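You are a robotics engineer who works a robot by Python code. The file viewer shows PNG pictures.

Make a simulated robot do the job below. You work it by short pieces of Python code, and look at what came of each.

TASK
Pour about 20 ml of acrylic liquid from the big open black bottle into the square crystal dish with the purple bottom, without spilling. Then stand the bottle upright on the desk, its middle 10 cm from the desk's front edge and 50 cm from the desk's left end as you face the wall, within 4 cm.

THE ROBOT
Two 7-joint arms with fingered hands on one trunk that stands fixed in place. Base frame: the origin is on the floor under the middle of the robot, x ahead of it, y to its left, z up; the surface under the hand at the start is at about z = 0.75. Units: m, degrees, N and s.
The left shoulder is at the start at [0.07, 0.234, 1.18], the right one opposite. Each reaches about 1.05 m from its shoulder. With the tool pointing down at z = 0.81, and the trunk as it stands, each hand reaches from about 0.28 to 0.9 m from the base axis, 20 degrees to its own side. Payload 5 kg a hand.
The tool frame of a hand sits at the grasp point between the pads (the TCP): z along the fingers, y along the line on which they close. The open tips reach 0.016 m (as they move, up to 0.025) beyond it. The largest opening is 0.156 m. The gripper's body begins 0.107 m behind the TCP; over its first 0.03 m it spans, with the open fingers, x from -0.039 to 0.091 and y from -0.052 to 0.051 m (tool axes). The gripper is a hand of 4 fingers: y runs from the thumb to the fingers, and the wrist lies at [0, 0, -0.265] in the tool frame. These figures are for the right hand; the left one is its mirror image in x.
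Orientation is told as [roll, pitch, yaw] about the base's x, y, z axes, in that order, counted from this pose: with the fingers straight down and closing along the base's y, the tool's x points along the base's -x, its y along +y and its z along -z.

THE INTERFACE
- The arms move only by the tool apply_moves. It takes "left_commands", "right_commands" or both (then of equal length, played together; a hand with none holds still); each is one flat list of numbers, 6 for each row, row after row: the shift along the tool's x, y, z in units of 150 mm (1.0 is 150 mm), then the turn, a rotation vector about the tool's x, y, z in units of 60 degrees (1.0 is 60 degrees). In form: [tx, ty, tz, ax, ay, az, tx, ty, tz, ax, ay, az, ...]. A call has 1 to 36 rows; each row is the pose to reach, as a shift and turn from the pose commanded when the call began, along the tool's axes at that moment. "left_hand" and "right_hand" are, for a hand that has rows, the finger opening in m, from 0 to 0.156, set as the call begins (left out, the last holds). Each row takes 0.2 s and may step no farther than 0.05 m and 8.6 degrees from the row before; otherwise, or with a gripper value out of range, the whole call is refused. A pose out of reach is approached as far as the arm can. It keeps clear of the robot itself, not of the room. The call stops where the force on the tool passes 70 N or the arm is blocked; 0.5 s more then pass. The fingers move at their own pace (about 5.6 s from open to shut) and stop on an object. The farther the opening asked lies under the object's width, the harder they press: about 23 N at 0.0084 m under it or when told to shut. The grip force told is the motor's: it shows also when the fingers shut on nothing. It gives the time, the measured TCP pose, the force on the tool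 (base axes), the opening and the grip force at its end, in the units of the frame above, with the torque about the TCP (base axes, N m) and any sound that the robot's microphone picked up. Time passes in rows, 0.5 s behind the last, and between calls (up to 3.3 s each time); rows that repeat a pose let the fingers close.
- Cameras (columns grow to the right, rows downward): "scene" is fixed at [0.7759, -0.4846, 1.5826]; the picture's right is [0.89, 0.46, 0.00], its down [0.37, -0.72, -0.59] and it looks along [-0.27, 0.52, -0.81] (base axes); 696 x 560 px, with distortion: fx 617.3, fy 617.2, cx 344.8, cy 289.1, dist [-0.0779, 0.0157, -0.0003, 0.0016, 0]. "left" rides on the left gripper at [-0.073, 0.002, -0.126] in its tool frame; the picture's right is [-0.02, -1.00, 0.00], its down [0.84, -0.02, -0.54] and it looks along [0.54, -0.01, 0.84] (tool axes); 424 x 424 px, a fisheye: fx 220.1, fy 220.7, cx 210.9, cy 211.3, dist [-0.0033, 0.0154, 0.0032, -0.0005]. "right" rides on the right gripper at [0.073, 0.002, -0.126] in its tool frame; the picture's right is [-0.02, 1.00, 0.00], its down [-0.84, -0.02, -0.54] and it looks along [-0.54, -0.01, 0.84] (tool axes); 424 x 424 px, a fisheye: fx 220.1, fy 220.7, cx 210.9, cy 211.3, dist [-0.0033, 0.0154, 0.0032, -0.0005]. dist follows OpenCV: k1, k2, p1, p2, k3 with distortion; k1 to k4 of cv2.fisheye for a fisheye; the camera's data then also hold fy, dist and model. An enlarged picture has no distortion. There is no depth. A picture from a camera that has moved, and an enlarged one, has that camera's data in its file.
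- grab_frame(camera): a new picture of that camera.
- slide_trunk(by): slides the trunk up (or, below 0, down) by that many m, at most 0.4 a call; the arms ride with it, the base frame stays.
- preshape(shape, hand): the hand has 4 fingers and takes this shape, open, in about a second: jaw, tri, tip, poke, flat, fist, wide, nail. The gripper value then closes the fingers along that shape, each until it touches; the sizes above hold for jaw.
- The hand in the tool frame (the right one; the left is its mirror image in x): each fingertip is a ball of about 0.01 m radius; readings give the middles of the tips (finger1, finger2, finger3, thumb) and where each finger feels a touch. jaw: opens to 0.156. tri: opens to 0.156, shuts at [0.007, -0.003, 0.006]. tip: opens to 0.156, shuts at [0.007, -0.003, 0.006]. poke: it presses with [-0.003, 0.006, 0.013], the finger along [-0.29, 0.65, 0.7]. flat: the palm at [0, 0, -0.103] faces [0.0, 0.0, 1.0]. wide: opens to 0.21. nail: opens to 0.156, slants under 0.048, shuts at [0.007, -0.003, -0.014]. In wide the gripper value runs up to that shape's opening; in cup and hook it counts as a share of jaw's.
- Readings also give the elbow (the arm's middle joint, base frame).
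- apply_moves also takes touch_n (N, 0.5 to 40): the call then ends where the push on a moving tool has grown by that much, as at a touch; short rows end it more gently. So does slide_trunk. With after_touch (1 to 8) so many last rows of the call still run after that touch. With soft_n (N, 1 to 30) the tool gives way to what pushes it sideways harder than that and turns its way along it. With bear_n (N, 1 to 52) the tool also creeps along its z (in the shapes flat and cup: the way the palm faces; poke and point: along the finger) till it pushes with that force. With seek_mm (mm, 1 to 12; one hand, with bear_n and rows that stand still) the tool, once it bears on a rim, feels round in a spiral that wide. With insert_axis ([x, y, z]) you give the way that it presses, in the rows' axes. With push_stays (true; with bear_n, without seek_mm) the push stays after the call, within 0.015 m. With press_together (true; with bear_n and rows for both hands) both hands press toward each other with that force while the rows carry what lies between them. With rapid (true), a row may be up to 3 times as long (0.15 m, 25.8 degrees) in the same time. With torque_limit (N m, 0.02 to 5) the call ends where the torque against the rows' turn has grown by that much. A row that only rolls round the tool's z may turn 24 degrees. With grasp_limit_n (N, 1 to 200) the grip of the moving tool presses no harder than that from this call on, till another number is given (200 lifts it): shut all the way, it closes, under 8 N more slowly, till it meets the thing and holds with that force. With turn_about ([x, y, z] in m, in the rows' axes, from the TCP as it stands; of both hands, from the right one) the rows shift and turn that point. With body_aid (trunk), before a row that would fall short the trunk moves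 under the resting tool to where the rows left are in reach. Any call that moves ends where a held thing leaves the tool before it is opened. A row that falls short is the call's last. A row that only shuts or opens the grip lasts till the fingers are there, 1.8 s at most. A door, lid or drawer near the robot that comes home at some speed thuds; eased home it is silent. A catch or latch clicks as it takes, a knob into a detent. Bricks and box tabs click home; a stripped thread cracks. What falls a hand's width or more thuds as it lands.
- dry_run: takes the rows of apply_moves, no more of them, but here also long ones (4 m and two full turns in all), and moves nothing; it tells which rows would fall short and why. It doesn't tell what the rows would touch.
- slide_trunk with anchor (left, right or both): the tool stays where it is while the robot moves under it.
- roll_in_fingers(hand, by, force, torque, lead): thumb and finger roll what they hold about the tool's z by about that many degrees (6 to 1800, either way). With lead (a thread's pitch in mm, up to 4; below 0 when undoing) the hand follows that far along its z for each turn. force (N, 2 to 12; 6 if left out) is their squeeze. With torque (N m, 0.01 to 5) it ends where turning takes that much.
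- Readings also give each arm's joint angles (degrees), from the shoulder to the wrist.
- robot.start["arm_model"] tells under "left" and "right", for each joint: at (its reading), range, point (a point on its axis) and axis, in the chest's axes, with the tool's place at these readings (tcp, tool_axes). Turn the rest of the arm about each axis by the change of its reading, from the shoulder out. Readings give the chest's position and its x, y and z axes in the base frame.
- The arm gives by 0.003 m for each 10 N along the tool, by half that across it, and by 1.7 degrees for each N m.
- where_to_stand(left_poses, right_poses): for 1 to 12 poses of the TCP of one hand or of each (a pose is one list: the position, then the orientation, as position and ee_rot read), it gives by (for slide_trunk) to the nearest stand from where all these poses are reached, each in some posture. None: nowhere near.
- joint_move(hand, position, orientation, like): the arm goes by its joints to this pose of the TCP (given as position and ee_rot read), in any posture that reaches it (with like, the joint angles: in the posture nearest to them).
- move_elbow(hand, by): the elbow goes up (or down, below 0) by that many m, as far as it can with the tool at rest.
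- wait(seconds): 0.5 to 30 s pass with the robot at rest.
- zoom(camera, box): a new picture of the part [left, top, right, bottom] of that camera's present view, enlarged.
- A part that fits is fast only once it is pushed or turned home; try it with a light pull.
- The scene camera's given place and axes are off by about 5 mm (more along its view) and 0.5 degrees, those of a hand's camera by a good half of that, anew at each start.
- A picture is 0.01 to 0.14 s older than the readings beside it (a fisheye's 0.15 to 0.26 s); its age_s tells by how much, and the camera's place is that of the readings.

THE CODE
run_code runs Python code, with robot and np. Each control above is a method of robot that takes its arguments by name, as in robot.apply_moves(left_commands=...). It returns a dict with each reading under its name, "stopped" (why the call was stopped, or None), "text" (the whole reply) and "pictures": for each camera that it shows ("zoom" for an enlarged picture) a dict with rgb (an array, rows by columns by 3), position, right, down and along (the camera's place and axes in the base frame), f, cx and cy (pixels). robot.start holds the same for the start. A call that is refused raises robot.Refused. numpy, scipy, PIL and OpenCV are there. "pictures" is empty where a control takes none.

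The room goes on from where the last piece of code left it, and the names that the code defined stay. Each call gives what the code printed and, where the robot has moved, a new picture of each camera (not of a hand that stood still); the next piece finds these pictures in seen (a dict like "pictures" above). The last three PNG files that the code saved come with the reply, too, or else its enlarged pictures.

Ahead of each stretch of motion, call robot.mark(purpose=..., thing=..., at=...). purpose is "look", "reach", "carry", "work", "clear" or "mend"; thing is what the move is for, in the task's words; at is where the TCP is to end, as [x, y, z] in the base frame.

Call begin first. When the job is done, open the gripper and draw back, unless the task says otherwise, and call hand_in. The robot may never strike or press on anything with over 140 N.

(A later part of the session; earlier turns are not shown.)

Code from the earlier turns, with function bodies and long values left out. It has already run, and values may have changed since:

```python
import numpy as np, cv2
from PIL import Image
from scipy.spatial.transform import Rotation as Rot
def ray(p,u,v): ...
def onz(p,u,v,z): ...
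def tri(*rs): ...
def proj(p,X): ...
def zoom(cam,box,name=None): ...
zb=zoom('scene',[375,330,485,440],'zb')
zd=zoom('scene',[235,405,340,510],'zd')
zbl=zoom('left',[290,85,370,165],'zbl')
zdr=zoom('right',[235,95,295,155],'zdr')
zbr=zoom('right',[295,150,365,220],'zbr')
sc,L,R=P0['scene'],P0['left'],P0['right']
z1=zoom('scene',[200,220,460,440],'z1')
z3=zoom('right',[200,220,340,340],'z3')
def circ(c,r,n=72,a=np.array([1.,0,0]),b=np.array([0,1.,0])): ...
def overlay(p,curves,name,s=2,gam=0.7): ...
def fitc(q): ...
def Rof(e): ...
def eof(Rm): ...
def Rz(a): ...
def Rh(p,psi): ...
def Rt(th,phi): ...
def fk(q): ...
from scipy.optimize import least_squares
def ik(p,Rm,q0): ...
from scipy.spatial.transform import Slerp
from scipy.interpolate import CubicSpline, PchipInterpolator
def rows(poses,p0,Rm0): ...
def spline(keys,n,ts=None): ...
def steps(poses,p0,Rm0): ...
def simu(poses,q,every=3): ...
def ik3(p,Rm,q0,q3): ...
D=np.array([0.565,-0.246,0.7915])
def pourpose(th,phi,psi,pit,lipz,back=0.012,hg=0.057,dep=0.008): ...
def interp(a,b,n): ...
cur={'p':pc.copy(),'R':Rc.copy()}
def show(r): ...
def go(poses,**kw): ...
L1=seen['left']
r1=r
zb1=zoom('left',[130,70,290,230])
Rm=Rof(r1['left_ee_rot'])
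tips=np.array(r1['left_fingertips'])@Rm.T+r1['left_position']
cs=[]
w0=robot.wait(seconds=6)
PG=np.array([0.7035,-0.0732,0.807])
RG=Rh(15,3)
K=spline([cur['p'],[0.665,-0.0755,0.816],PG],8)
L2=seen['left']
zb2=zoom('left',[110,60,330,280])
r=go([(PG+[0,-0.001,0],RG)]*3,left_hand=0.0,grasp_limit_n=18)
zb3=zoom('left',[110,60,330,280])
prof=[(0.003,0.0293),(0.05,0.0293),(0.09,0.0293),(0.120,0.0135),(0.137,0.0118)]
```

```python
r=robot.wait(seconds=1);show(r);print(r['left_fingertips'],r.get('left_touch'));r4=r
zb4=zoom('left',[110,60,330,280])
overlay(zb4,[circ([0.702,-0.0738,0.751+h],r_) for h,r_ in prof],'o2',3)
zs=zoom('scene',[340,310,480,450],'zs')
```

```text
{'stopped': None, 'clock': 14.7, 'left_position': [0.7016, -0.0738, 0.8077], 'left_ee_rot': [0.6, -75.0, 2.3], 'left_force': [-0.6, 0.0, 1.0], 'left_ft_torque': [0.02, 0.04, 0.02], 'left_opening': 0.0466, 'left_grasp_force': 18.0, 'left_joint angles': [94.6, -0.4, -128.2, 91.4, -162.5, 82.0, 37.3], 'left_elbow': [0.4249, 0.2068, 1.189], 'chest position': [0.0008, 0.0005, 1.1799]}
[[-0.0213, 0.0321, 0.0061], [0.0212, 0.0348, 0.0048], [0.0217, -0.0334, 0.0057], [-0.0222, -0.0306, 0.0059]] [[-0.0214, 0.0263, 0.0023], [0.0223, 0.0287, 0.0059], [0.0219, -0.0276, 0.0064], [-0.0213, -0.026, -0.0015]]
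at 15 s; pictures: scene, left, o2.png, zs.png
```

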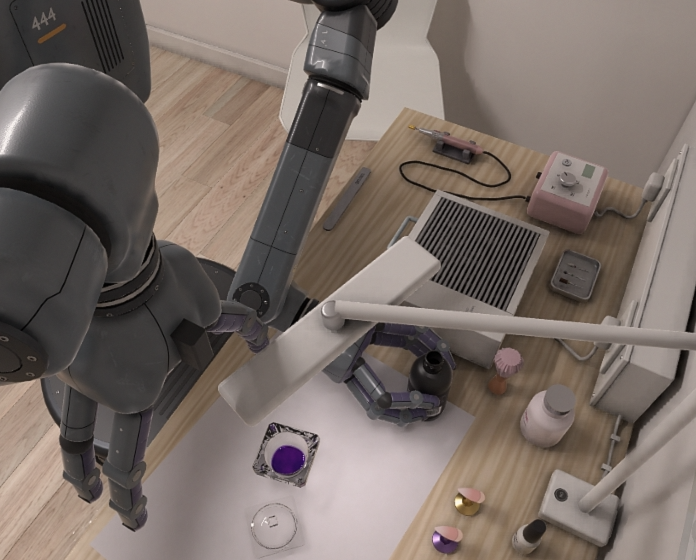

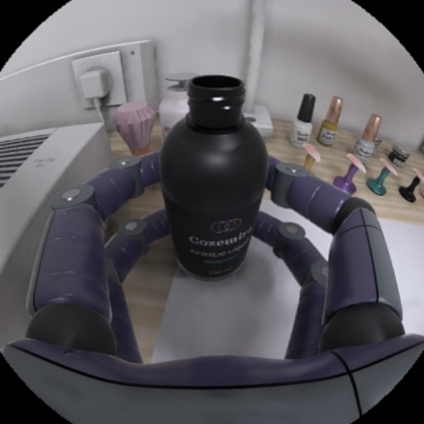

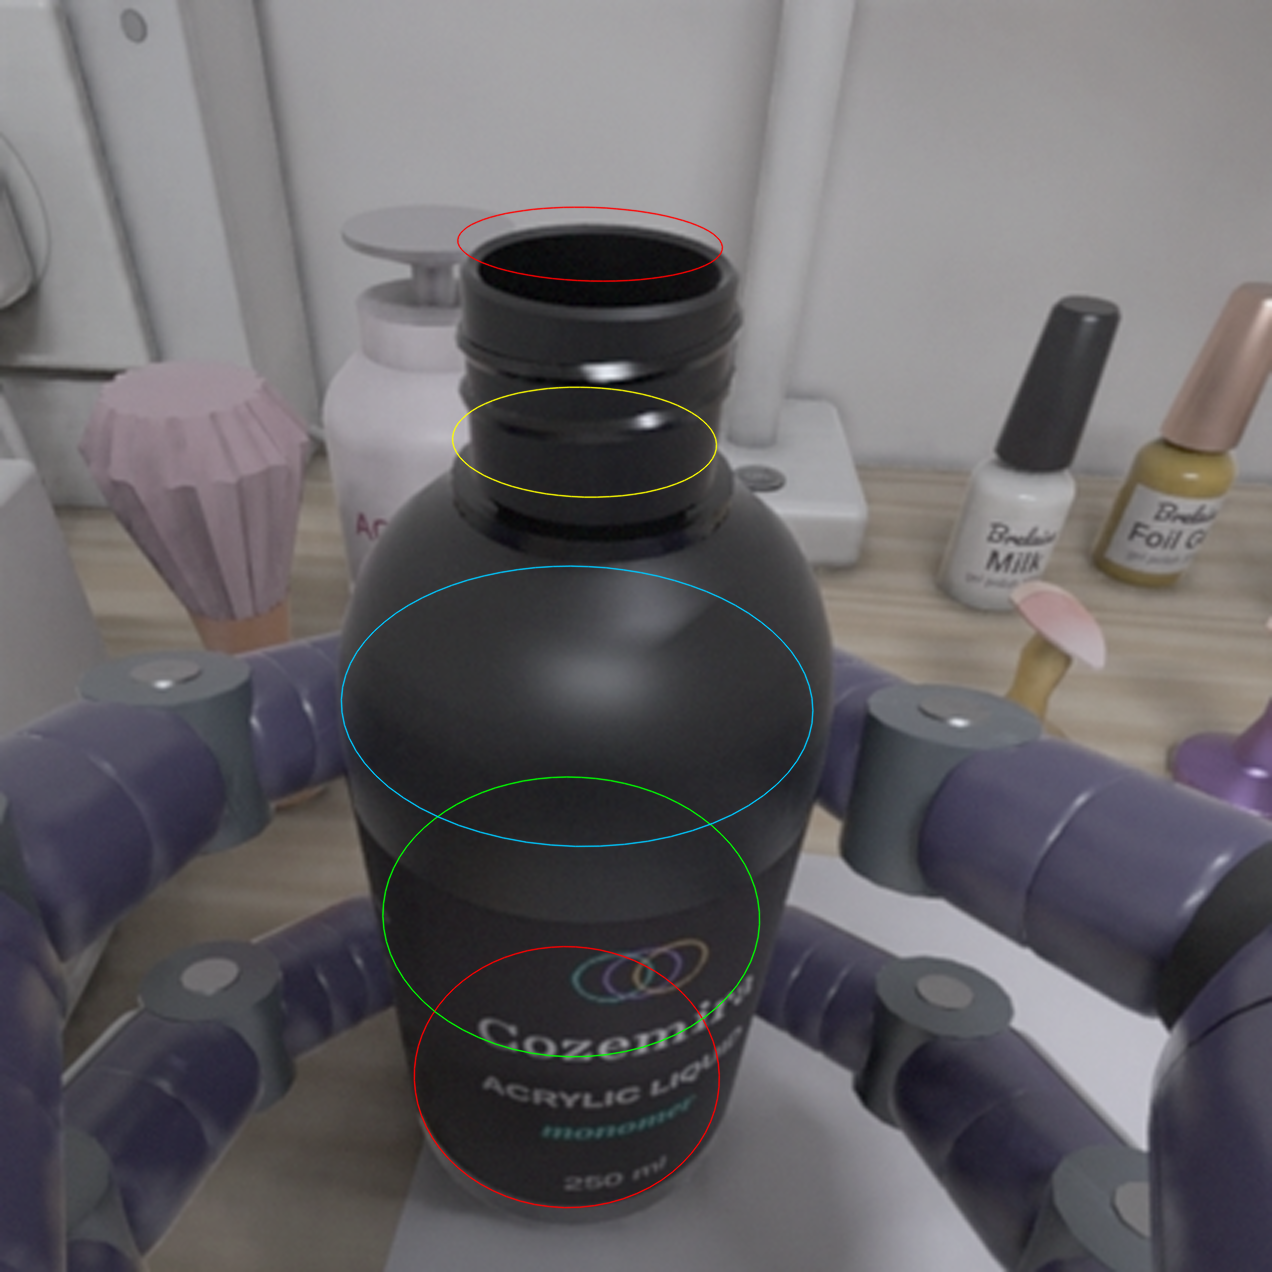

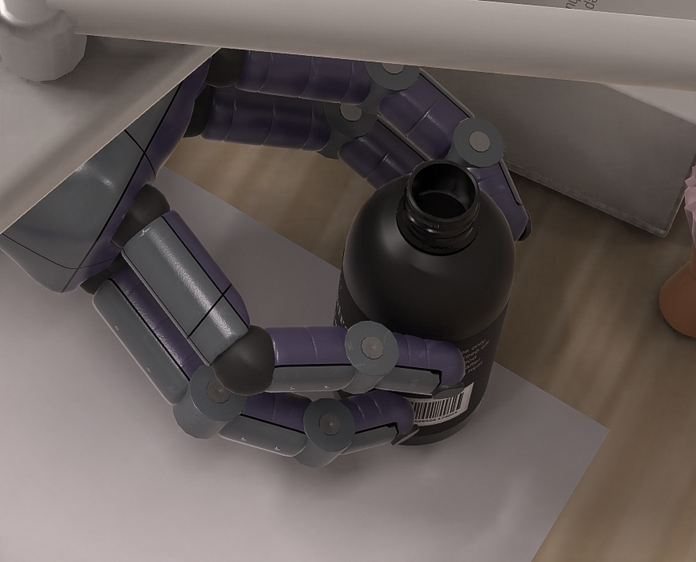

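```python
def pose_of(r): return np.array(r['left_position']),Rof(r['left_ee_rot'])
p4,R4=pose_of(r4)
m4,e=tri(ray(zb4,599/3,272/3),ray(zs,444,190));print(m4,e)
print('scene mouth shift',onz(zs,444,190,0.886)-onz(zb,380.5,145,0.886))
for uv,z in (((245,362),0.843),((372,347),0.845),((222,394),0.812)):
    print('knuckle tool',R4.T@(onz(zs,*uv,z)+[0.003,0.003,0]-p4))
mouth=np.array([0.6985,-0.0747,0.8868]);base=np.array([0.701,-0.0743,0.751])
Mt=R4.T@(mouth-p4);At=R4.T@(mouth-base);H=np.linalg.norm(At);At/=H;print(Mt,At,H)
def rad(h,w=0.0):
    h=np.asarray(h);Rb=0.0296-w
    r_=np.where(h<0.090,Rb,np.sqrt(np.maximum(Rb**2-(h-0.090)**2,0)))
    return np.maximum(r_,0.0118-w*1.4)
g=np.mgrid[-.03:.03:.0005,-.03:.03:.0005,0.0015:.1358:.0005].reshape(3,-1).T
ins=g[np.hypot(g[:,0],g[:,1])<rad(g[:,2],0.0011)]
def Vth(th):
    t=np.radians(th);up=np.array([-np.sin(t),0,np.cos(t)])
    return ((ins@up)<np.array([0.0102,0,0.1358])@up).sum()*0.125e-3
print([(t,round(Vth(t))) for t in (0,20,30,40,45,50,55,60,65,68,70,72,74,76,78,80,82,84,86,88,90,95)])
# points of bottle and hand in tool frame
e1=np.cross(At,[0,1,0]);e1/=np.linalg.norm(e1);e2=np.cross(At,e1)
BP=np.vstack([circ(Mt-At*(H-h),float(rad(h)),24,e1,e2) for h in np.linspace(0,H,30)])
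FP=np.array([[sx*0.022,sy*y,z] for sx in(-1,1) for sy in(-1,1) for y,z in [(0.034,0.006),(0.046,-0.02),(0.057,-0.04),(0.068,-0.06),(0.055,-0.085),(0.042,-0.11)]])
def dish_d(X):
    l=(X-D)@Rz(11);d=np.c_[np.abs(l[:,:2])-0.0395,l[:,2]]
    return np.linalg.norm(np.maximum(d,0),axis=1)+np.minimum(d.max(1),0)
def cap_d(X):
    d=np.c_[np.hypot(X[:,0]-.578,X[:,1]+.08)-0.015,X[:,2]-0.768];return np.linalg.norm(np.maximum(d,0),axis=1)
def clear(p,Rm):
    B=BP@Rm.T+p;F=FP@Rm.T+p
    return np.round(1000*np.array([B[:,2].min()-.751,dish_d(B).min(),cap_d(B).min(),F[:,2].min()-.751-.014,dish_d(F).min()-.014,cap_d(F).min()-.014]))
def Rup(psi):
    Rm=Rh(15,psi);a=Rm@At
    ax=np.cross(a,[0,0,1]);return Rot.from_rotvec(ax/np.linalg.norm(ax)*np.arcsin(np.linalg.norm(ax))).as_matrix()@Rm
def pp(th,phi,psi,lipz,back):
    d=Rz(phi)[:,0];T=Rt(th,phi);Rm=T@Rup(psi)
    lip=np.r_[D[:2],lipz]-back*d
    return lip-T@d*0.0115-Rm@Mt,Rm
for th,lz in ((35,0.885),(50,0.865),(60,0.847),(65,0.838),(70,0.829),(75,0.822),(80,0.817),(85,0.813),(90,0.81)):
    p,Rm=pp(th,-75,-27,lz,0.012);print(th,p,clear(p,Rm))
```

```text
[ 0.6947 -0.0763  0.8866] [0.0014660404958457204, 0.001466040495845817]
scene mouth shift [-0.0032 -0.0001  0.    ]
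knuckle tool [-0.0225 -0.0638 -0.0531]
knuckle tool [-0.0338 -0.0423 -0.0185]
knuckle tool [ 0.0092 -0.0637 -0.0517]
[-0.0756 -0.0005 -0.0235] [-0.961   0.0007 -0.2767] 0.13582359883319248
[(0, 280), (20, 279), (30, 279), (40, 278), (45, 276), (50, 273), (55, 267), (60, 260), (65, 248), (68, 239), (70, 231), (72, 221), (74, 209), (76, 194), (78, 177), (80, 160), (82, 143), (84, 125), (86, 108), (88, 91), (90, 74), (95, 37)]
35 [ 0.5494 -0.1816  0.8264] [12. 13. 45. 28.  4. 60.]
50 [ 0.546  -0.1687  0.8224] [13. 21. 33. 24.  4. 57.]
60 [ 0.5443 -0.1626  0.8168] [13. 16. 26. 19. -0. 55.]
65 [ 0.5437 -0.1603  0.8144] [13. 13. 24. 17.  2. 55.]
70 [ 0.5433 -0.1586  0.8121] [15.  9. 24. 16.  2. 55.]
75 [ 0.543  -0.1574  0.812 ] [19.  6. 24. 17.  3. 57.]
80 [ 0.5428 -0.1569  0.8139] [25.  5. 27. 20.  5. 61.]
85 [ 0.5428 -0.1569  0.8169] [32.  5. 32. 20.  7. 63.]
90 [ 0.543  -0.1575  0.8208] [41.  6. 38. 23.  9. 64.]
at 15 s; pictures: none, as the robot has not moved
```

```python
for phi,psi in ((-65,-30),(-75,-40),(-60,-25)):
  for th,lz in ((50,0.868),(60,0.850),(70,0.832),(75,0.826),(80,0.821),(85,0.817),(90,0.813)):
    p,Rm=pp(th,phi,psi,lz,0.012);print(phi,psi,th,p,clear(p,Rm))
end=pp(30,-55,-20,0.905,0.02)
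n=20
K=spline([[*cur['p'],0],[0.698,-0.076,0.835,0.02],[0.63,-0.12,0.852,0.35],[*end[0],1]],n,ts=[0,0.2,0.6,1])
sl=Slerp([0,1],Rot.from_matrix([cur['R'],end[1]]))
path2=[(k[:3],sl(np.clip(k[3],0,1)).as_matrix()) for k in K]
cl=np.array([clear(*s_) for s_ in path2]);print(cl[4:].min(0),steps(path2,cur['p'],cur['R']))
d=robot.dry_run(left_commands=rows(path2+[pp(t,-65,-30,z,0.012) for t,z in((55,.86),(70,.832),(80,.821),(92,.813))],cur['p'],cur['R']))['text'];print(d)
if 'every row is in reach' in d and cl[4:].min()>12:
    robot.mark(purpose='carry',thing='big open black bottle, to the square crystal dish',at=[float(x) for x in end[0]])
    r=go(path2)
    w1=robot.wait(seconds=20);show(w1);print(w1['left_mean force'],w1['right_mean force'],w1['left_touch'])
```

```text
-65 -30 50 [ 0.5328 -0.1735  0.8251] [16. 22. 47. 31. 10. 61.]
-65 -30 60 [ 0.5301 -0.1677  0.8195] [15. 18. 44. 26.  1. 59.]
-65 -30 70 [ 0.5283 -0.1639  0.8148] [18. 10. 44. 24.  2. 59.]
-65 -30 75 [ 0.5278 -0.1628  0.8156] [22.  9. 46. 26.  5. 61.]
-65 -30 80 [ 0.5275 -0.1622  0.8176] [29.  8. 49. 27.  7. 65.]
-65 -30 85 [ 0.5275 -0.1622  0.8205] [36.  8. 53. 28. 10. 69.]
-65 -30 90 [ 0.5278 -0.1628  0.8235] [44.  7. 58. 29. 11. 74.]
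-75 -40 50 [ 0.5459 -0.169   0.8251] [16. 23. 35. 31. 10. 56.]
-75 -40 60 [ 0.5442 -0.1628  0.8195] [15. 19. 28. 26.  4. 53.]
-75 -40 70 [ 0.5431 -0.1587  0.8148] [18. 11. 25. 24.  7. 52.]
-75 -40 75 [ 0.5428 -0.1576  0.8156] [22.  9. 27. 26. 10. 55.]
-75 -40 80 [ 0.5426 -0.157   0.8176] [29.  9. 30. 27. 12. 59.]
-75 -40 85 [ 0.5426 -0.157   0.8205] [36.  9. 35. 28. 14. 64.]
-75 -40 90 [ 0.5428 -0.1576  0.8235] [44.  8. 41. 29. 15. 69.]
-60 -25 50 [ 0.5266 -0.1766  0.8251] [16. 20. 55. 31. 10. 66.]
-60 -25 60 [ 0.5234 -0.171   0.8195] [15. 17. 54. 26. -0. 64.]
-60 -25 70 [ 0.5213 -0.1674  0.8148] [18. 10. 55. 24. -1. 64.]
-60 -25 75 [ 0.5207 -0.1663  0.8156] [22.  8. 57. 26.  1. 67.]
-60 -25 80 [ 0.5204 -0.1658  0.8176] [29.  7. 60. 27.  4. 70.]
-60 -25 85 [ 0.5204 -0.1658  0.8205] [36.  7. 64. 28.  6. 74.]
-60 -25 90 [ 0.5207 -0.1663  0.8235] [44.  7. 68. 29.  8. 79.]
[27. 15. 35. 47. 11. 55.] (np.float64(0.01670166779421769), np.float64(3.3410369337761927))
every row is in reach
left fingertips at the last pose, as now bent (base frame): [[0.565, -0.167, 0.834], [0.543, -0.131, 0.848], [0.491, -0.154, 0.808], [0.518, -0.187, 0.799]]
at 15 s; pictures: scene
```

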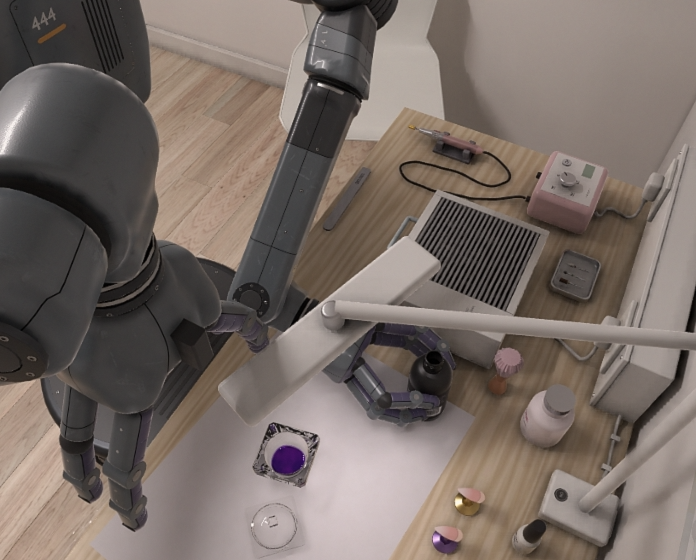

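```python
q0=np.array(r4['left_joint angles'])
for phi,psi in ((-80,-45),(-80,-35),(-88,-45),(-88,-35),(-95,-45),(-95,-35),(-45,-30),(-30,-25)):
  q=q0;print(phi,psi)
  for th,lz in ((50,0.872),(60,0.855),(70,0.836),(80,0.822),(90,0.814)):
    p,Rm=pp(th,phi,psi,lz,0.012);q,e=ik(p,Rm,np.array([98,-5,-115,90,-125,85,-40.]))
    cam=p+Rm@np.array([-0.073,0.002,-0.126])
    print('   ',th,clear(p,Rm),q.round(0),'%.1f'%e,'cam',(cam-D).round(3))
```

```text
-80 -45
    50 [20. 26. 35. 35. 15. 59.] [  99.   10. -111.  103. -127.   63.  -45.] 0.0 cam [-0.063  0.042  0.169]
    60 [20. 23. 27. 31.  9. 56.] [  99.    6. -110.   98. -121.   70.  -53.] 0.0 cam [-0.06   0.027  0.158]
    70 [22. 15. 22. 28.  9. 54.] [  98.    0. -110.   92. -116.   77.  -60.] 0.0 cam [-0.057  0.01   0.142]
    80 [30. 10. 24. 28. 14. 59.] [  97.   -5. -111.   84. -113.   84.  -68.] 0.0 cam [-0.055 -0.007  0.128]
    90 [45.  9. 35. 30. 17. 64.] [  96.  -11. -111.   76. -111.   92.  -75.] 0.0 cam [-0.052 -0.023  0.117]
-80 -35
    50 [20. 26. 35. 31. 12. 61.] [  99.    4. -113.  103. -134.   73.  -33.] 0.0 cam [-0.075  0.033  0.161]
    60 [21. 23. 28. 28.  6. 59.] [ 100.   -1. -113.   98. -127.   77.  -42.] 0.0 cam [-0.073  0.019  0.149]
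    70 [22. 15. 21. 24.  8. 58.] [  99.   -5. -114.   92. -122.   82.  -50.] 0.0 cam [-0.07   0.004  0.132]
    80 [30. 10. 24. 25. 10. 57.] [  98.  -10. -114.   85. -118.   88.  -59.] 0.0 cam [-0.068 -0.011  0.117]
    90 [45.  9. 35. 27. 14. 59.] [  97.  -15. -115.   78. -116.   94.  -67.] 0.0 cam [-0.065 -0.026  0.106]
-88 -45
    50 [20. 25. 38. 32. 13. 61.] [ 101.    9. -114.  105. -134.   63.  -42.] 0.0 cam [-0.067  0.045  0.163]
    60 [20. 23. 28. 28.  8. 58.] [ 101.    4. -114.  100. -128.   68.  -50.] 0.0 cam [-0.067  0.03   0.151]
    70 [22. 14. 18. 25.  9. 50.] [ 101.   -1. -114.   95. -123.   75.  -57.] 0.0 cam [-0.066  0.015  0.134]
    80 [30.  9. 17. 26. 15. 46.] [ 100.   -6. -115.   89. -119.   81.  -65.] 0.0 cam [-0.066 -0.001  0.119]
    90 [45.  9. 29. 28. 19. 48.] [  99.  -11. -115.   83. -117.   88.  -73.] 0.0 cam [-0.065 -0.016  0.108]
-88 -35
    50 [20. 26. 38. 29. 11. 63.] [ 100.    2. -115.  104. -140.   73.  -31.] 0.0 cam [-0.079  0.037  0.153]
    60 [20. 23. 28. 25.  5. 57.] [ 101.   -2. -116.  100. -134.   77.  -39.] 0.0 cam [-0.079  0.023  0.14 ]
    70 [22. 14. 18. 21.  7. 47.] [ 101.   -7. -117.   95. -129.   81.  -47.] 0.0 cam [-0.078  0.01   0.122]
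    80 [30. 10. 17. 24. 12. 42.] [ 101.  -11. -118.   90. -126.   86.  -55.] 0.0 cam [-0.078 -0.003  0.107]
    90 [45.  9. 29. 26. 16. 43.] [ 100.  -16. -119.   84. -122.   91.  -64.] 0.0 cam [-0.077 -0.017  0.096]
-95 -45
    50 [20. 24. 45. 30. 11. 64.] [ 102.    8. -116.  106. -141.   63.  -38.] 0.0 cam [-0.07   0.048  0.156]
    60 [21. 22. 31. 26.  6. 51.] [ 103.    3. -117.  103. -135.   67.  -46.] 0.0 cam [-0.072  0.035  0.143]
    70 [22. 14. 19. 22.  8. 41.] [ 103.   -2. -118.   98. -130.   73.  -53.] 0.0 cam [-0.073  0.021  0.126]
    80 [30.  9. 15. 24. 14. 36.] [ 103.   -7. -118.   93. -126.   78.  -61.] 0.0 cam [-0.074  0.006  0.111]
    90 [45.  8. 28. 26. 18. 37.] [ 102.  -12. -119.   88. -123.   84.  -69.] 0.0 cam [-0.075 -0.007  0.1  ]
-95 -35
    50 [20. 24. 44. 28. 10. 64.] [ 101.    1. -118.  105. -147.   73.  -28.] 0.0 cam [-0.081  0.04   0.146]
    60 [21. 22. 31. 23.  3. 51.] [ 102.   -3. -119.  102. -141.   77.  -35.] 0.0 cam [-0.082  0.029  0.131]
    70 [22. 14. 19. 19.  5. 40.] [ 103.   -8. -121.   98. -137.   80.  -43.] 0.0 cam [-0.084  0.017  0.113]
    80 [30.  8. 16. 21. 12. 34.] [ 103.  -12. -122.   93. -133.   84.  -51.] 0.0 cam [-0.085  0.005  0.097]
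    90 [45.  8. 28. 25. 17. 34.] [ 103.  -17. -123.   89. -129.   88.  -59.] 0.0 cam [-0.086 -0.006  0.086]
-45 -30
    50 [20. 18. 86. 43. 23. 80.] [  93.    6. -103.   97. -117.   73.  -30.] 0.0 cam [-0.06   0.027  0.18 ]
    60 [21. 17. 88. 40. 16. 80.] [  91.    3. -102.   90. -109.   79.  -39.] 0.0 cam [-0.047  0.014  0.17 ]
    70 [22. 11. 90. 38. 11. 79.] [  89.   -1. -101.   81. -103.   85.  -47.] 0.0 cam [-0.034  0.001  0.155]
    80 [30.  6. 92. 37. 11. 82.] [  87.   -6. -100.   71.  -99.   93.  -54.] 0.0 cam [-0.02  -0.013  0.141]
    90 [45.  6. 96. 39. 14. 84.] [ 85. -13. -99.  58. -96. 102. -62.] 0.0 cam [-0.007 -0.026  0.13 ]
-30 -25
    50 [ 20.  16. 115.  47.  31. 101.] [  90.    6. -100.   96. -115.   73.  -22.] 0.0 cam [-0.058  0.026  0.182]
    60 [ 20.  16. 117.  45.  26. 102.] [  88.    4.  -99.   89. -106.   77.  -30.] 0.0 cam [-0.042  0.017  0.172]
    70 [ 22.  10. 117.  43.  23.  97.] [ 86.   1. -97.  80. -99.  83. -38.] 0.0 cam [-0.025  0.007  0.157]
    80 [ 30.   5. 116.  42.  24.  95.] [ 83.  -3. -96.  70. -94.  90. -45.] 0.0 cam [-0.008 -0.002  0.144]
    90 [ 45.   5. 118.  44.  26.  96.] [ 81.  -9. -94.  57. -90.  99. -52.] 0.0 cam [ 0.009 -0.012  0.133]
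at 15 s; pictures: none, as the robot has not moved
```

```python
end=pp(35,-72,-37,0.90,0.018)
n=20
K=spline([[*cur['p'],0],[0.698,-0.076,0.835,0.02],[0.63,-0.115,0.852,0.35],[*end[0],1]],n,ts=[0,0.2,0.6,1])
path2=[]
for k in K:
    s_=float(np.clip(k[3],0,1));psi=3-40*s_
    Ru=Slerp([0,1],Rot.from_matrix([Rh(15,psi),Rup(psi)]))(s_).as_matrix()
    path2.append((k[:3],Rt(35*s_,psi-35)@Ru))
cl=np.array([clear(*s_) for s_ in path2]);print(cl[4:].min(0),steps(path2,cur['p'],cur['R']))
d=robot.dry_run(left_commands=rows(path2+[pp(t,-80,-45,z,0.012) for t,z in((55,.86),(70,.832),(80,.821),(92,.813))],cur['p'],cur['R']))['text'];print(d)
if 'every row is in reach' in d and cl[4:].min()>10:
    robot.mark(purpose='carry',thing='big open black bottle, to the square crystal dish',at=[float(x) for x in end[0]])
    r=go(path2)
    robot.wait(seconds=0.5)
    w1=robot.wait(seconds=20);show(w1);print(w1['left_mean force'],w1['right_mean force'],w1['left_touch'])
    zb5=zoom('left',[110,60,330,280],'zb5')
    zs5=zoom('scene',[220,360,360,500],'zs5')
    zr5=zoom('right',[230,70,350,190],'zr5')
```

```text
[27. 26. 35. 46. 19. 56.] (np.float64(0.0154627706812119), np.float64(4.67818084902771))
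every row is in reach
left fingertips at the last pose, as now bent (base frame): [[0.585, -0.17, 0.834], [0.574, -0.13, 0.848], [0.518, -0.138, 0.808], [0.535, -0.178, 0.799]]
{'stopped': None, 'clock': 19.2, 'left_position': [0.543, -0.1778, 0.8404], 'left_ee_rot': [25.8, -41.2, -59.7], 'left_force': [0.6, 0.3, -1.0], 'left_ft_torque': [-0.03, 0.04, 0.02], 'left_opening': 0.0461, 'left_grasp_force': 18.3, 'left_joint angles': [114.7, 0.8, -122.3, 109.1, -132.4, 54.2, -7.3], 'left_elbow': [0.3971, 0.2133, 1.308], 'chest position': [0.001, 0.0004, 1.1803]}
err mm [-1.1 -0.7 -0.8] deg [-0.16  0.01  0.11]
{'stopped': None, 'clock': 39.7, 'left_position': [0.5431, -0.1776, 0.8416], 'left_ee_rot': [25.5, -41.2, -59.6], 'left_force': [0.1, -0.2, -1.5], 'left_ft_torque': [-0.02, -0.03, -0.02], 'left_opening': 0.046, 'left_grasp_force': 17.8, 'left_joint angles': [114.6, 0.8, -122.4, 109.0, -132.5, 54.2, -7.3], 'left_elbow': [0.3944, 0.2121, 1.3088], 'chest position': [0.0009, 0.0004, 1.1803]}
[0.03, -0.02, -1.6] [-0.03, -0.02, -0.01] [[-0.0217, 0.0252, 0.0022], [0.0222, 0.028, 0.0054], [0.0224, -0.0271, 0.0052], [-0.0212, -0.0272, -0.0038]]
at 40 s; pictures: scene, left, zb5.png, zs5.png, zr5.png
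```

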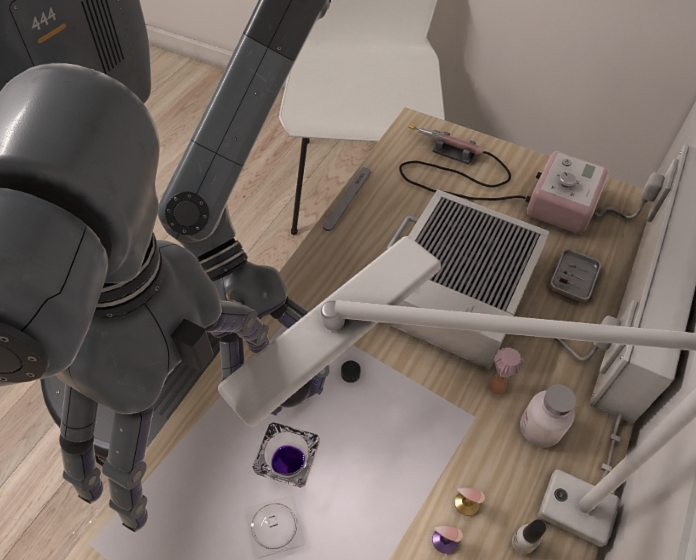

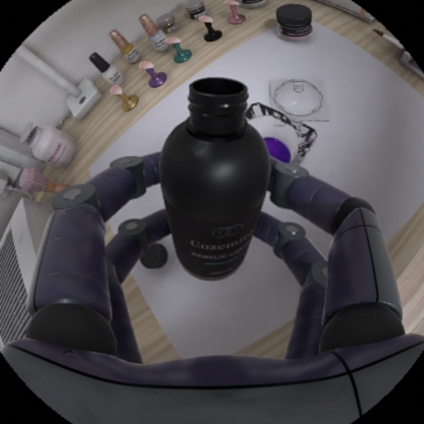

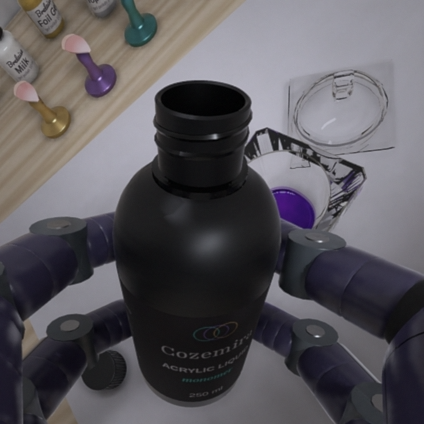

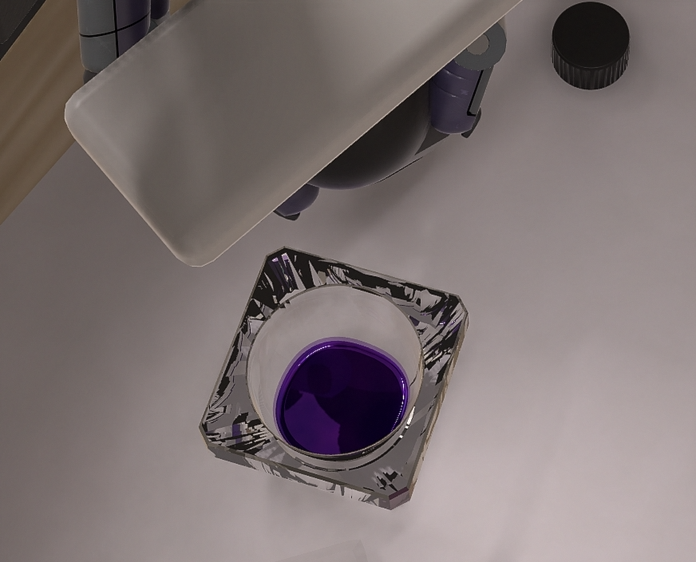

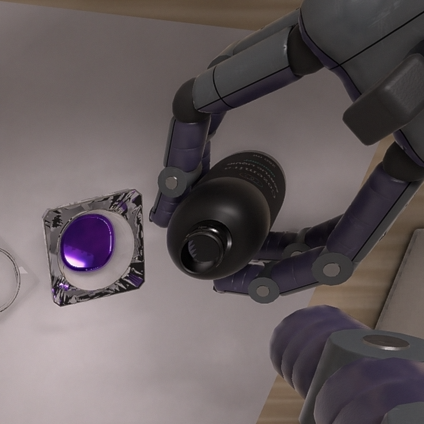

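```python
p5,R5=pose_of(w1)
zm5=zoom('left',[170,60,330,190])
def bcurves(p,Rm,Mt,At):
    e1=np.cross(At,[0,1,0]);e1/=np.linalg.norm(e1);e2=np.cross(At,e1)
    return [circ(Mt-At*(H-h),r_,72,e1,e2)@Rm.T+p for h,r_ in [(0.003,0.0296),(0.083,0.0296),(0.117,0.0135),(H,0.0118)]]
def mouth_from(p,u,v,wpx):
    o,d=ray(p,u,v)
    return o+d/(d@p['along'])*(kW*p['f']/wpx)
o,d=ray(zb3,596.5/3,260/3);m3=o+d*(0.7017-o[0])/d[0];kW=((m3-o)@zb3['along'])*89.7/zb3['f'];print(m3,kW)
print('m4',mouth_from(zb4,599/3,272/3,92.7))
m5=mouth_from(zb5,203,100,96);print('m5',m5,'pred',p5+R5@Mt,tri(ray(zb5,203,100),ray(zr5,202,251)))
Bt=Mt-At*H
Mt5=R5.T@(m5-p5);At5=(Mt5-Bt)/np.linalg.norm(Mt5-Bt);print(Mt5,At5,np.linalg.norm(Mt5-Bt))
sq=np.array([[.0395,.034],[.034,.0395],[-.034,.0395],[-.0395,.034],[-.0395,-.034],[-.034,-.0395],[.034,-.0395],[.0395,-.034],[.0395,.034]])*0.95
def dcurves(D): return [circ(D,0.0302),np.c_[sq,np.zeros(9)]@Rz(11).T+D,circ([D[0],D[1],0.7585],0.0228)]
overlay(zb5,bcurves(p5,R5,Mt5,At5),'o1',3)
overlay(zm5,dcurves(D),'o2',3)
overlay(zr5,bcurves(p5,R5,Mt5,At5)+dcurves(D),'o3',3)
```

```text
[ 0.7017 -0.0743  0.8863] 0.02437994307930807
m4 [ 0.6978 -0.0749  0.8866]
m5 [ 0.5503 -0.217   0.9085] pred [ 0.5557 -0.2201  0.9072] (array([ 0.5434, -0.2136,  0.916 ]), [2.4647082216430207e-05, 2.464708221648491e-05])
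[-0.0724 -0.0014 -0.0289] [-0.9474 -0.0055 -0.3201] 0.1343771179606663
at 40 s; pictures: o1.png, o2.png, o3.png
```

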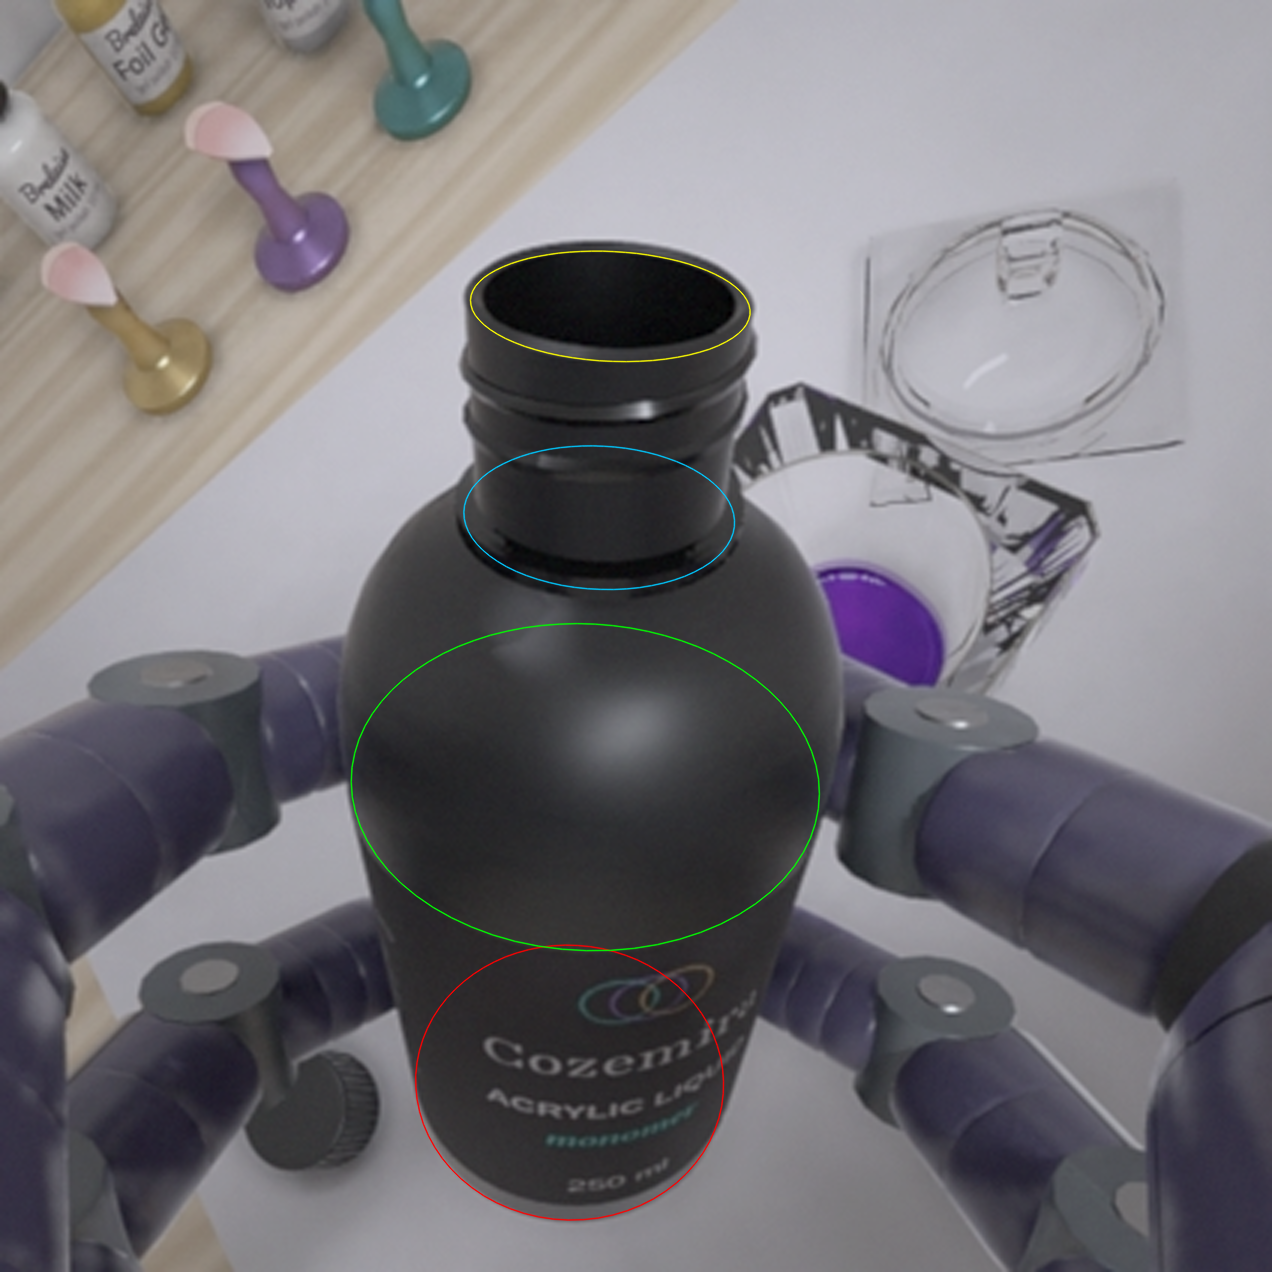

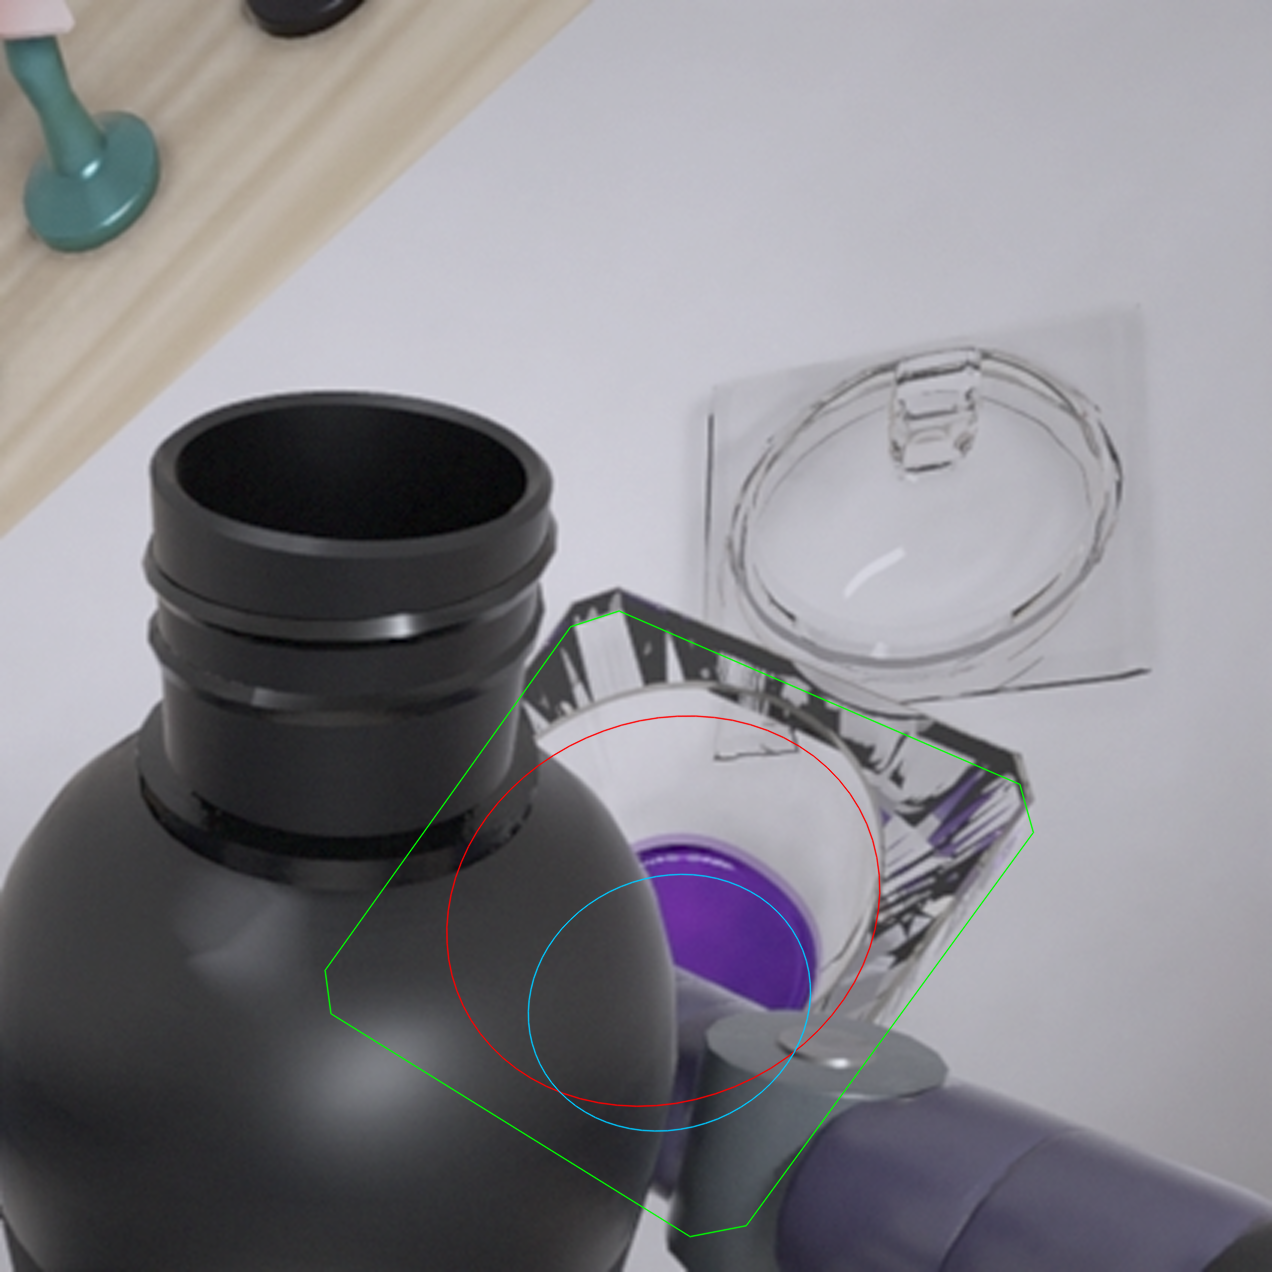

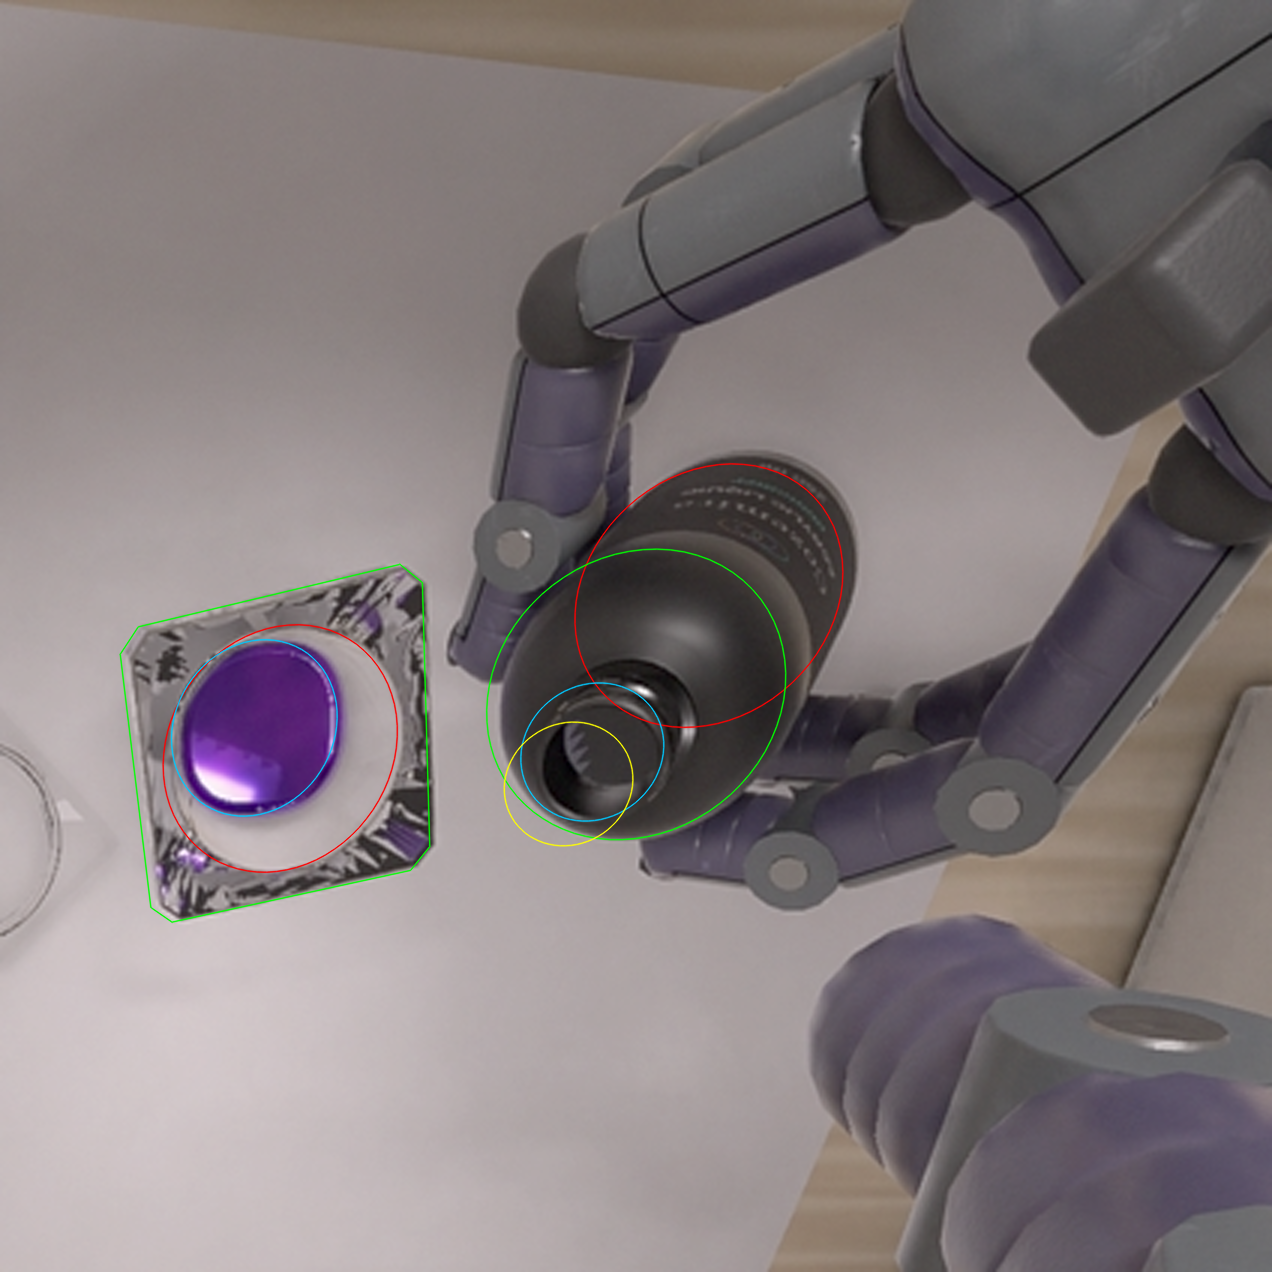

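```python
obs={
'c1':[('s',zd,415,424),('r',zdr,99.5,351),('l5',zm5,619/3,588/3)],
'c2':[('s',zd,442,410),('r',zdr,114.5,361),('l5',zm5,571/3,603/3)],
'c3':[('s',zd,174,347),('r',zdr,76.5,164.5),('l5',zm5,1019/3,753/3)],
'c4':[('s',zd,164,326),('r',zdr,92,144),('l5',zm5,1033/3,800/3)],
'c5':[('s',zd,277,90),('r',zdr,296.5,112.5)],
'c6':[('s',zd,508,154),('r',zdr,302,305.5)],
'c7':[('s',zd,252,103),('r',zdr,281,100.5)],
'c8':[('s',zd,520,178),('r',zdr,290,321.5)],
'm':[('s',zb,380.5,145),('l0',zbl,262,276),('l1',zb1,619/3,197/3),('l2',zb2,605/3,252/3),('l3',zb3,596.5/3,260/3)],
'm4':[('s',zs,444,190),('l3',zb4,599/3,272/3)],
'm5':[('r',zr5,202,251),('l5',zb5,203,100)],
'btn':[('s',sc,561,494.5),('l0',L,1058/3,25),('l1',zb1,850/3,150),('r',z3,232,90)],
'cap':[('s',z1,401,378),('l0',L,934/3,518/3),('r',R,983/3,397/3),('l1',L1,616/3,903/3)],
'mat1':[('s',zb,578,445),('l0',zbl,135,80),('r',zbr,126,299)],
'mat2':[('s',sc,296.5,312),('l0',L,277,218),('r',R,1055/3,82)],
'dc':[('s',sc,549,231.5),('l0',L,419/3,236/3)],
}
names=list(obs);X0=np.array([tri(*[ray(p,u,v) for _,p,u,v in obs[n]])[0] for n in names])
cams=['s','r','l','l0','l1','l2','l3','l5'];sig={'s':(.005,.5),'r':(.003,.35),'l':(.003,.3)}
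pre=[[(c,p,np.array([p['right'],p['down'],p['along']]).T,ray(p,u,v)[1]) for c,p,u,v in obs[n]] for n in names]
def coff(x,c):
    v=x[6*cams.index(c):6*cams.index(c)+6] if c in cams else np.zeros(6)
    return v+x[12:18] if (c[0]=='l' and c!='l') else v
def f(x):
    res=[];X=x[48:].reshape(-1,3)
    for i,c in enumerate(cams):
        a,b=sig.get(c,(.001,.15));res+=list(x[6*i:6*i+3]/a)+list(x[6*i+3:6*i+6]/np.radians(b))
    for j,ob in enumerate(pre):
        for c,p,C,d in ob:
            v=coff(x,c);o=p['position']+C@v[:3];dd=d+np.cross(C@v[3:],d);w=X[j]-o
            res+=list(np.cross(dd,w/np.linalg.norm(w))/max(1.0/p['f'],0.0005/np.linalg.norm(w)))
    res.append((X[names.index('mat1'),2]-X[names.index('mat2'),2])/0.0005)
    return np.array(res)
sol=least_squares(f,np.r_[np.zeros(48),X0.ravel()]);xb=sol.x;XB=dict(zip(names,xb[48:].reshape(-1,3)))
print(sol.cost)
for i,c in enumerate(cams):print(c,(xb[6*i:6*i+3]*1000).round(1),np.degrees(xb[6*i+3:6*i+6]).round(2))
for n in names:print(n,XB[n])
Dn=np.mean([XB['c%d'%i] for i in range(1,9)],0);print('D',Dn)
def fix(p,c):
    C=np.array([p['right'],p['down'],p['along']]).T;v=coff(xb,c);C2=C@Rot.from_rotvec(v[3:]).as_matrix()
    q=dict(p);q['position']=p['position']+C@v[:3];q['right'],q['down'],q['along']=C2.T;return q
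kW=((XB['m']-fix(zb3,'l3')['position'])@zb3['along'])*89.7/zb3['f'];print(kW)
print(mouth_from(fix(zb5,'l5'),203,100,96))
```

```text
8.378745061249095
s [ 0.9 -1.7 -2.9] [ 0.05  0.14 -0.33]
r [-0.5  1.6  2.5] [-0.1  -0.21  0.08]
l [-1.3 -0.4  0.9] [-0.15 -0.2   0.11]
l0 [-0.4  0.   0.4] [-0.04 -0.07 -0.03]
l1 [ 0.5  0.4 -0. ] [-0.04  0.06  0.07]
l2 [-0.1 -0.2 -0.2] [ 0.01 -0.   -0.  ]
l3 [ 0.  -0.2 -0.1] [0.01 0.   0.  ]
l5 [-0.1 -0.  -0. ] [ 0.02 -0.04 -0.01]
c1 [ 0.6063 -0.2762  0.794 ]
c2 [ 0.6104 -0.2702  0.794 ]
c3 [ 0.5437 -0.2882  0.7952]
c4 [ 0.5379 -0.2842  0.7946]
c5 [ 0.53   -0.217   0.7947]
c6 [ 0.5923 -0.2045  0.7946]
c7 [ 0.5263 -0.223   0.7951]
c8 [ 0.598  -0.208   0.7936]
m [ 0.6999 -0.073   0.8865]
m4 [ 0.6968 -0.0734  0.8867]
m5 [ 0.5478 -0.2141  0.9124]
btn [ 0.9162 -0.121   0.7728]
cap [ 0.5788 -0.0798  0.7662]
mat1 [ 0.7737 -0.0587  0.7519]
mat2 [ 0.4484 -0.0211  0.7519]
dc [0.7653 0.265  0.8332]
D [ 0.5681 -0.2464  0.7945]
0.023799901754026694
[ 0.5504 -0.2152  0.9097]
at 40 s; pictures: none, as the robot has not moved
```

```python
D=Dn.copy()
m5=np.array([0.549,-0.2147,0.911])
Bt=R4.T@(np.array([0.6997,-0.0729,0.7517])-p4)
Mt=R5.T@(m5-p5);At=(Mt-Bt);print(np.linalg.norm(At));At/=np.linalg.norm(At);H=0.135;print(Mt,At)
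def mkBP():
    e1=np.cross(At,[0,1,0]);e1/=np.linalg.norm(e1);e2=np.cross(At,e1)
    return np.vstack([circ(Mt-At*(H-h),float(rad(h)),24,e1,e2) for h in np.linspace(0,H,30)])
BP=mkBP()
def state(p,Rm):
    a=Rm@At;th=np.degrees(np.arccos(a[2]));phi=np.degrees(np.arctan2(a[1],a[0]))
    lip=p+Rm@Mt+Rt(th,phi)@Rz(phi)[:,0]*0.0115
    return round(th,2),round(phi,1),((lip-D)*1000).round(1)
print(state(p5,R5))
LZ=PchipInterpolator([30,50,60,70,75,80,85,90,95],[0.907,0.877,0.860,0.840,0.832,0.825,0.8205,0.817,0.814])
for th in (50,60,68,75,80,85,90): print(th,clear(*pp(th,-80,-45,float(LZ(th)),0.012)))
end=pp(68,-80,-45,float(LZ(68)),0.012)
def viamouth(a,b,n):
    sl=Slerp([0,1],Rot.from_matrix([a[1],b[1]]));ma=a[0]+a[1]@Mt;mb=b[0]+b[1]@Mt
    u=np.arange(1,n+1)/n;u=0.4*u+0.6*u*u*(3-2*u)
    return [(ma+(mb-ma)*t-sl(t).as_matrix()@Mt,sl(t).as_matrix()) for t in u]
path3=viamouth((cur['p'],cur['R']),end,16)
cl=np.array([clear(*s_) for s_ in path3]);print(cl.min(0))
def look(tag=''):
    a=zoom('left',[160,20,320,180]);b=zoom('scene',[235,385,340,490]);c=zoom('right',[235,90,305,160])
    Image.fromarray(a['rgb']).resize((848,848),Image.LANCZOS).save('a.png');Image.fromarray(b['rgb']).save('b.png');Image.fromarray(c['rgb']).resize((848,848),Image.LANCZOS).save('c.png')
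    return fix(a,'l'),fix(b,'s'),fix(c,'r')
if cl.min()>=8:
    robot.mark(purpose='work',thing='pour acrylic liquid into the square crystal dish',at=[float(x) for x in pp(84,-80,-45,0.821,0.012)[0]])
    r=go(path3);print(state(*pose_of(r)),r['left_touch'])
    zb6=zoom('left',[110,60,330,280])
    V68=look()
```

```text
0.1343465289924637
[-0.072   0.0002 -0.0322] [-0.9424 -0.0047 -0.3344]
(np.float64(32.18), np.float64(-75.8), array([-16.7,  22.3, 110.4]))
50 [25. 28. 39. 38. 12. 62.]
60 [26. 25. 31. 34.  5. 59.]
68 [25. 18. 25. 30.  6. 56.]
75 [29. 12. 24. 28. 10. 57.]
80 [33. 10. 25. 26. 10. 59.]
85 [40.  9. 30. 26. 11. 60.]
90 [48.  9. 37. 28. 13. 61.]
[22. 18. 25. 30.  5. 56.]
at 40 s; pictures: none, as the robot has not moved
```

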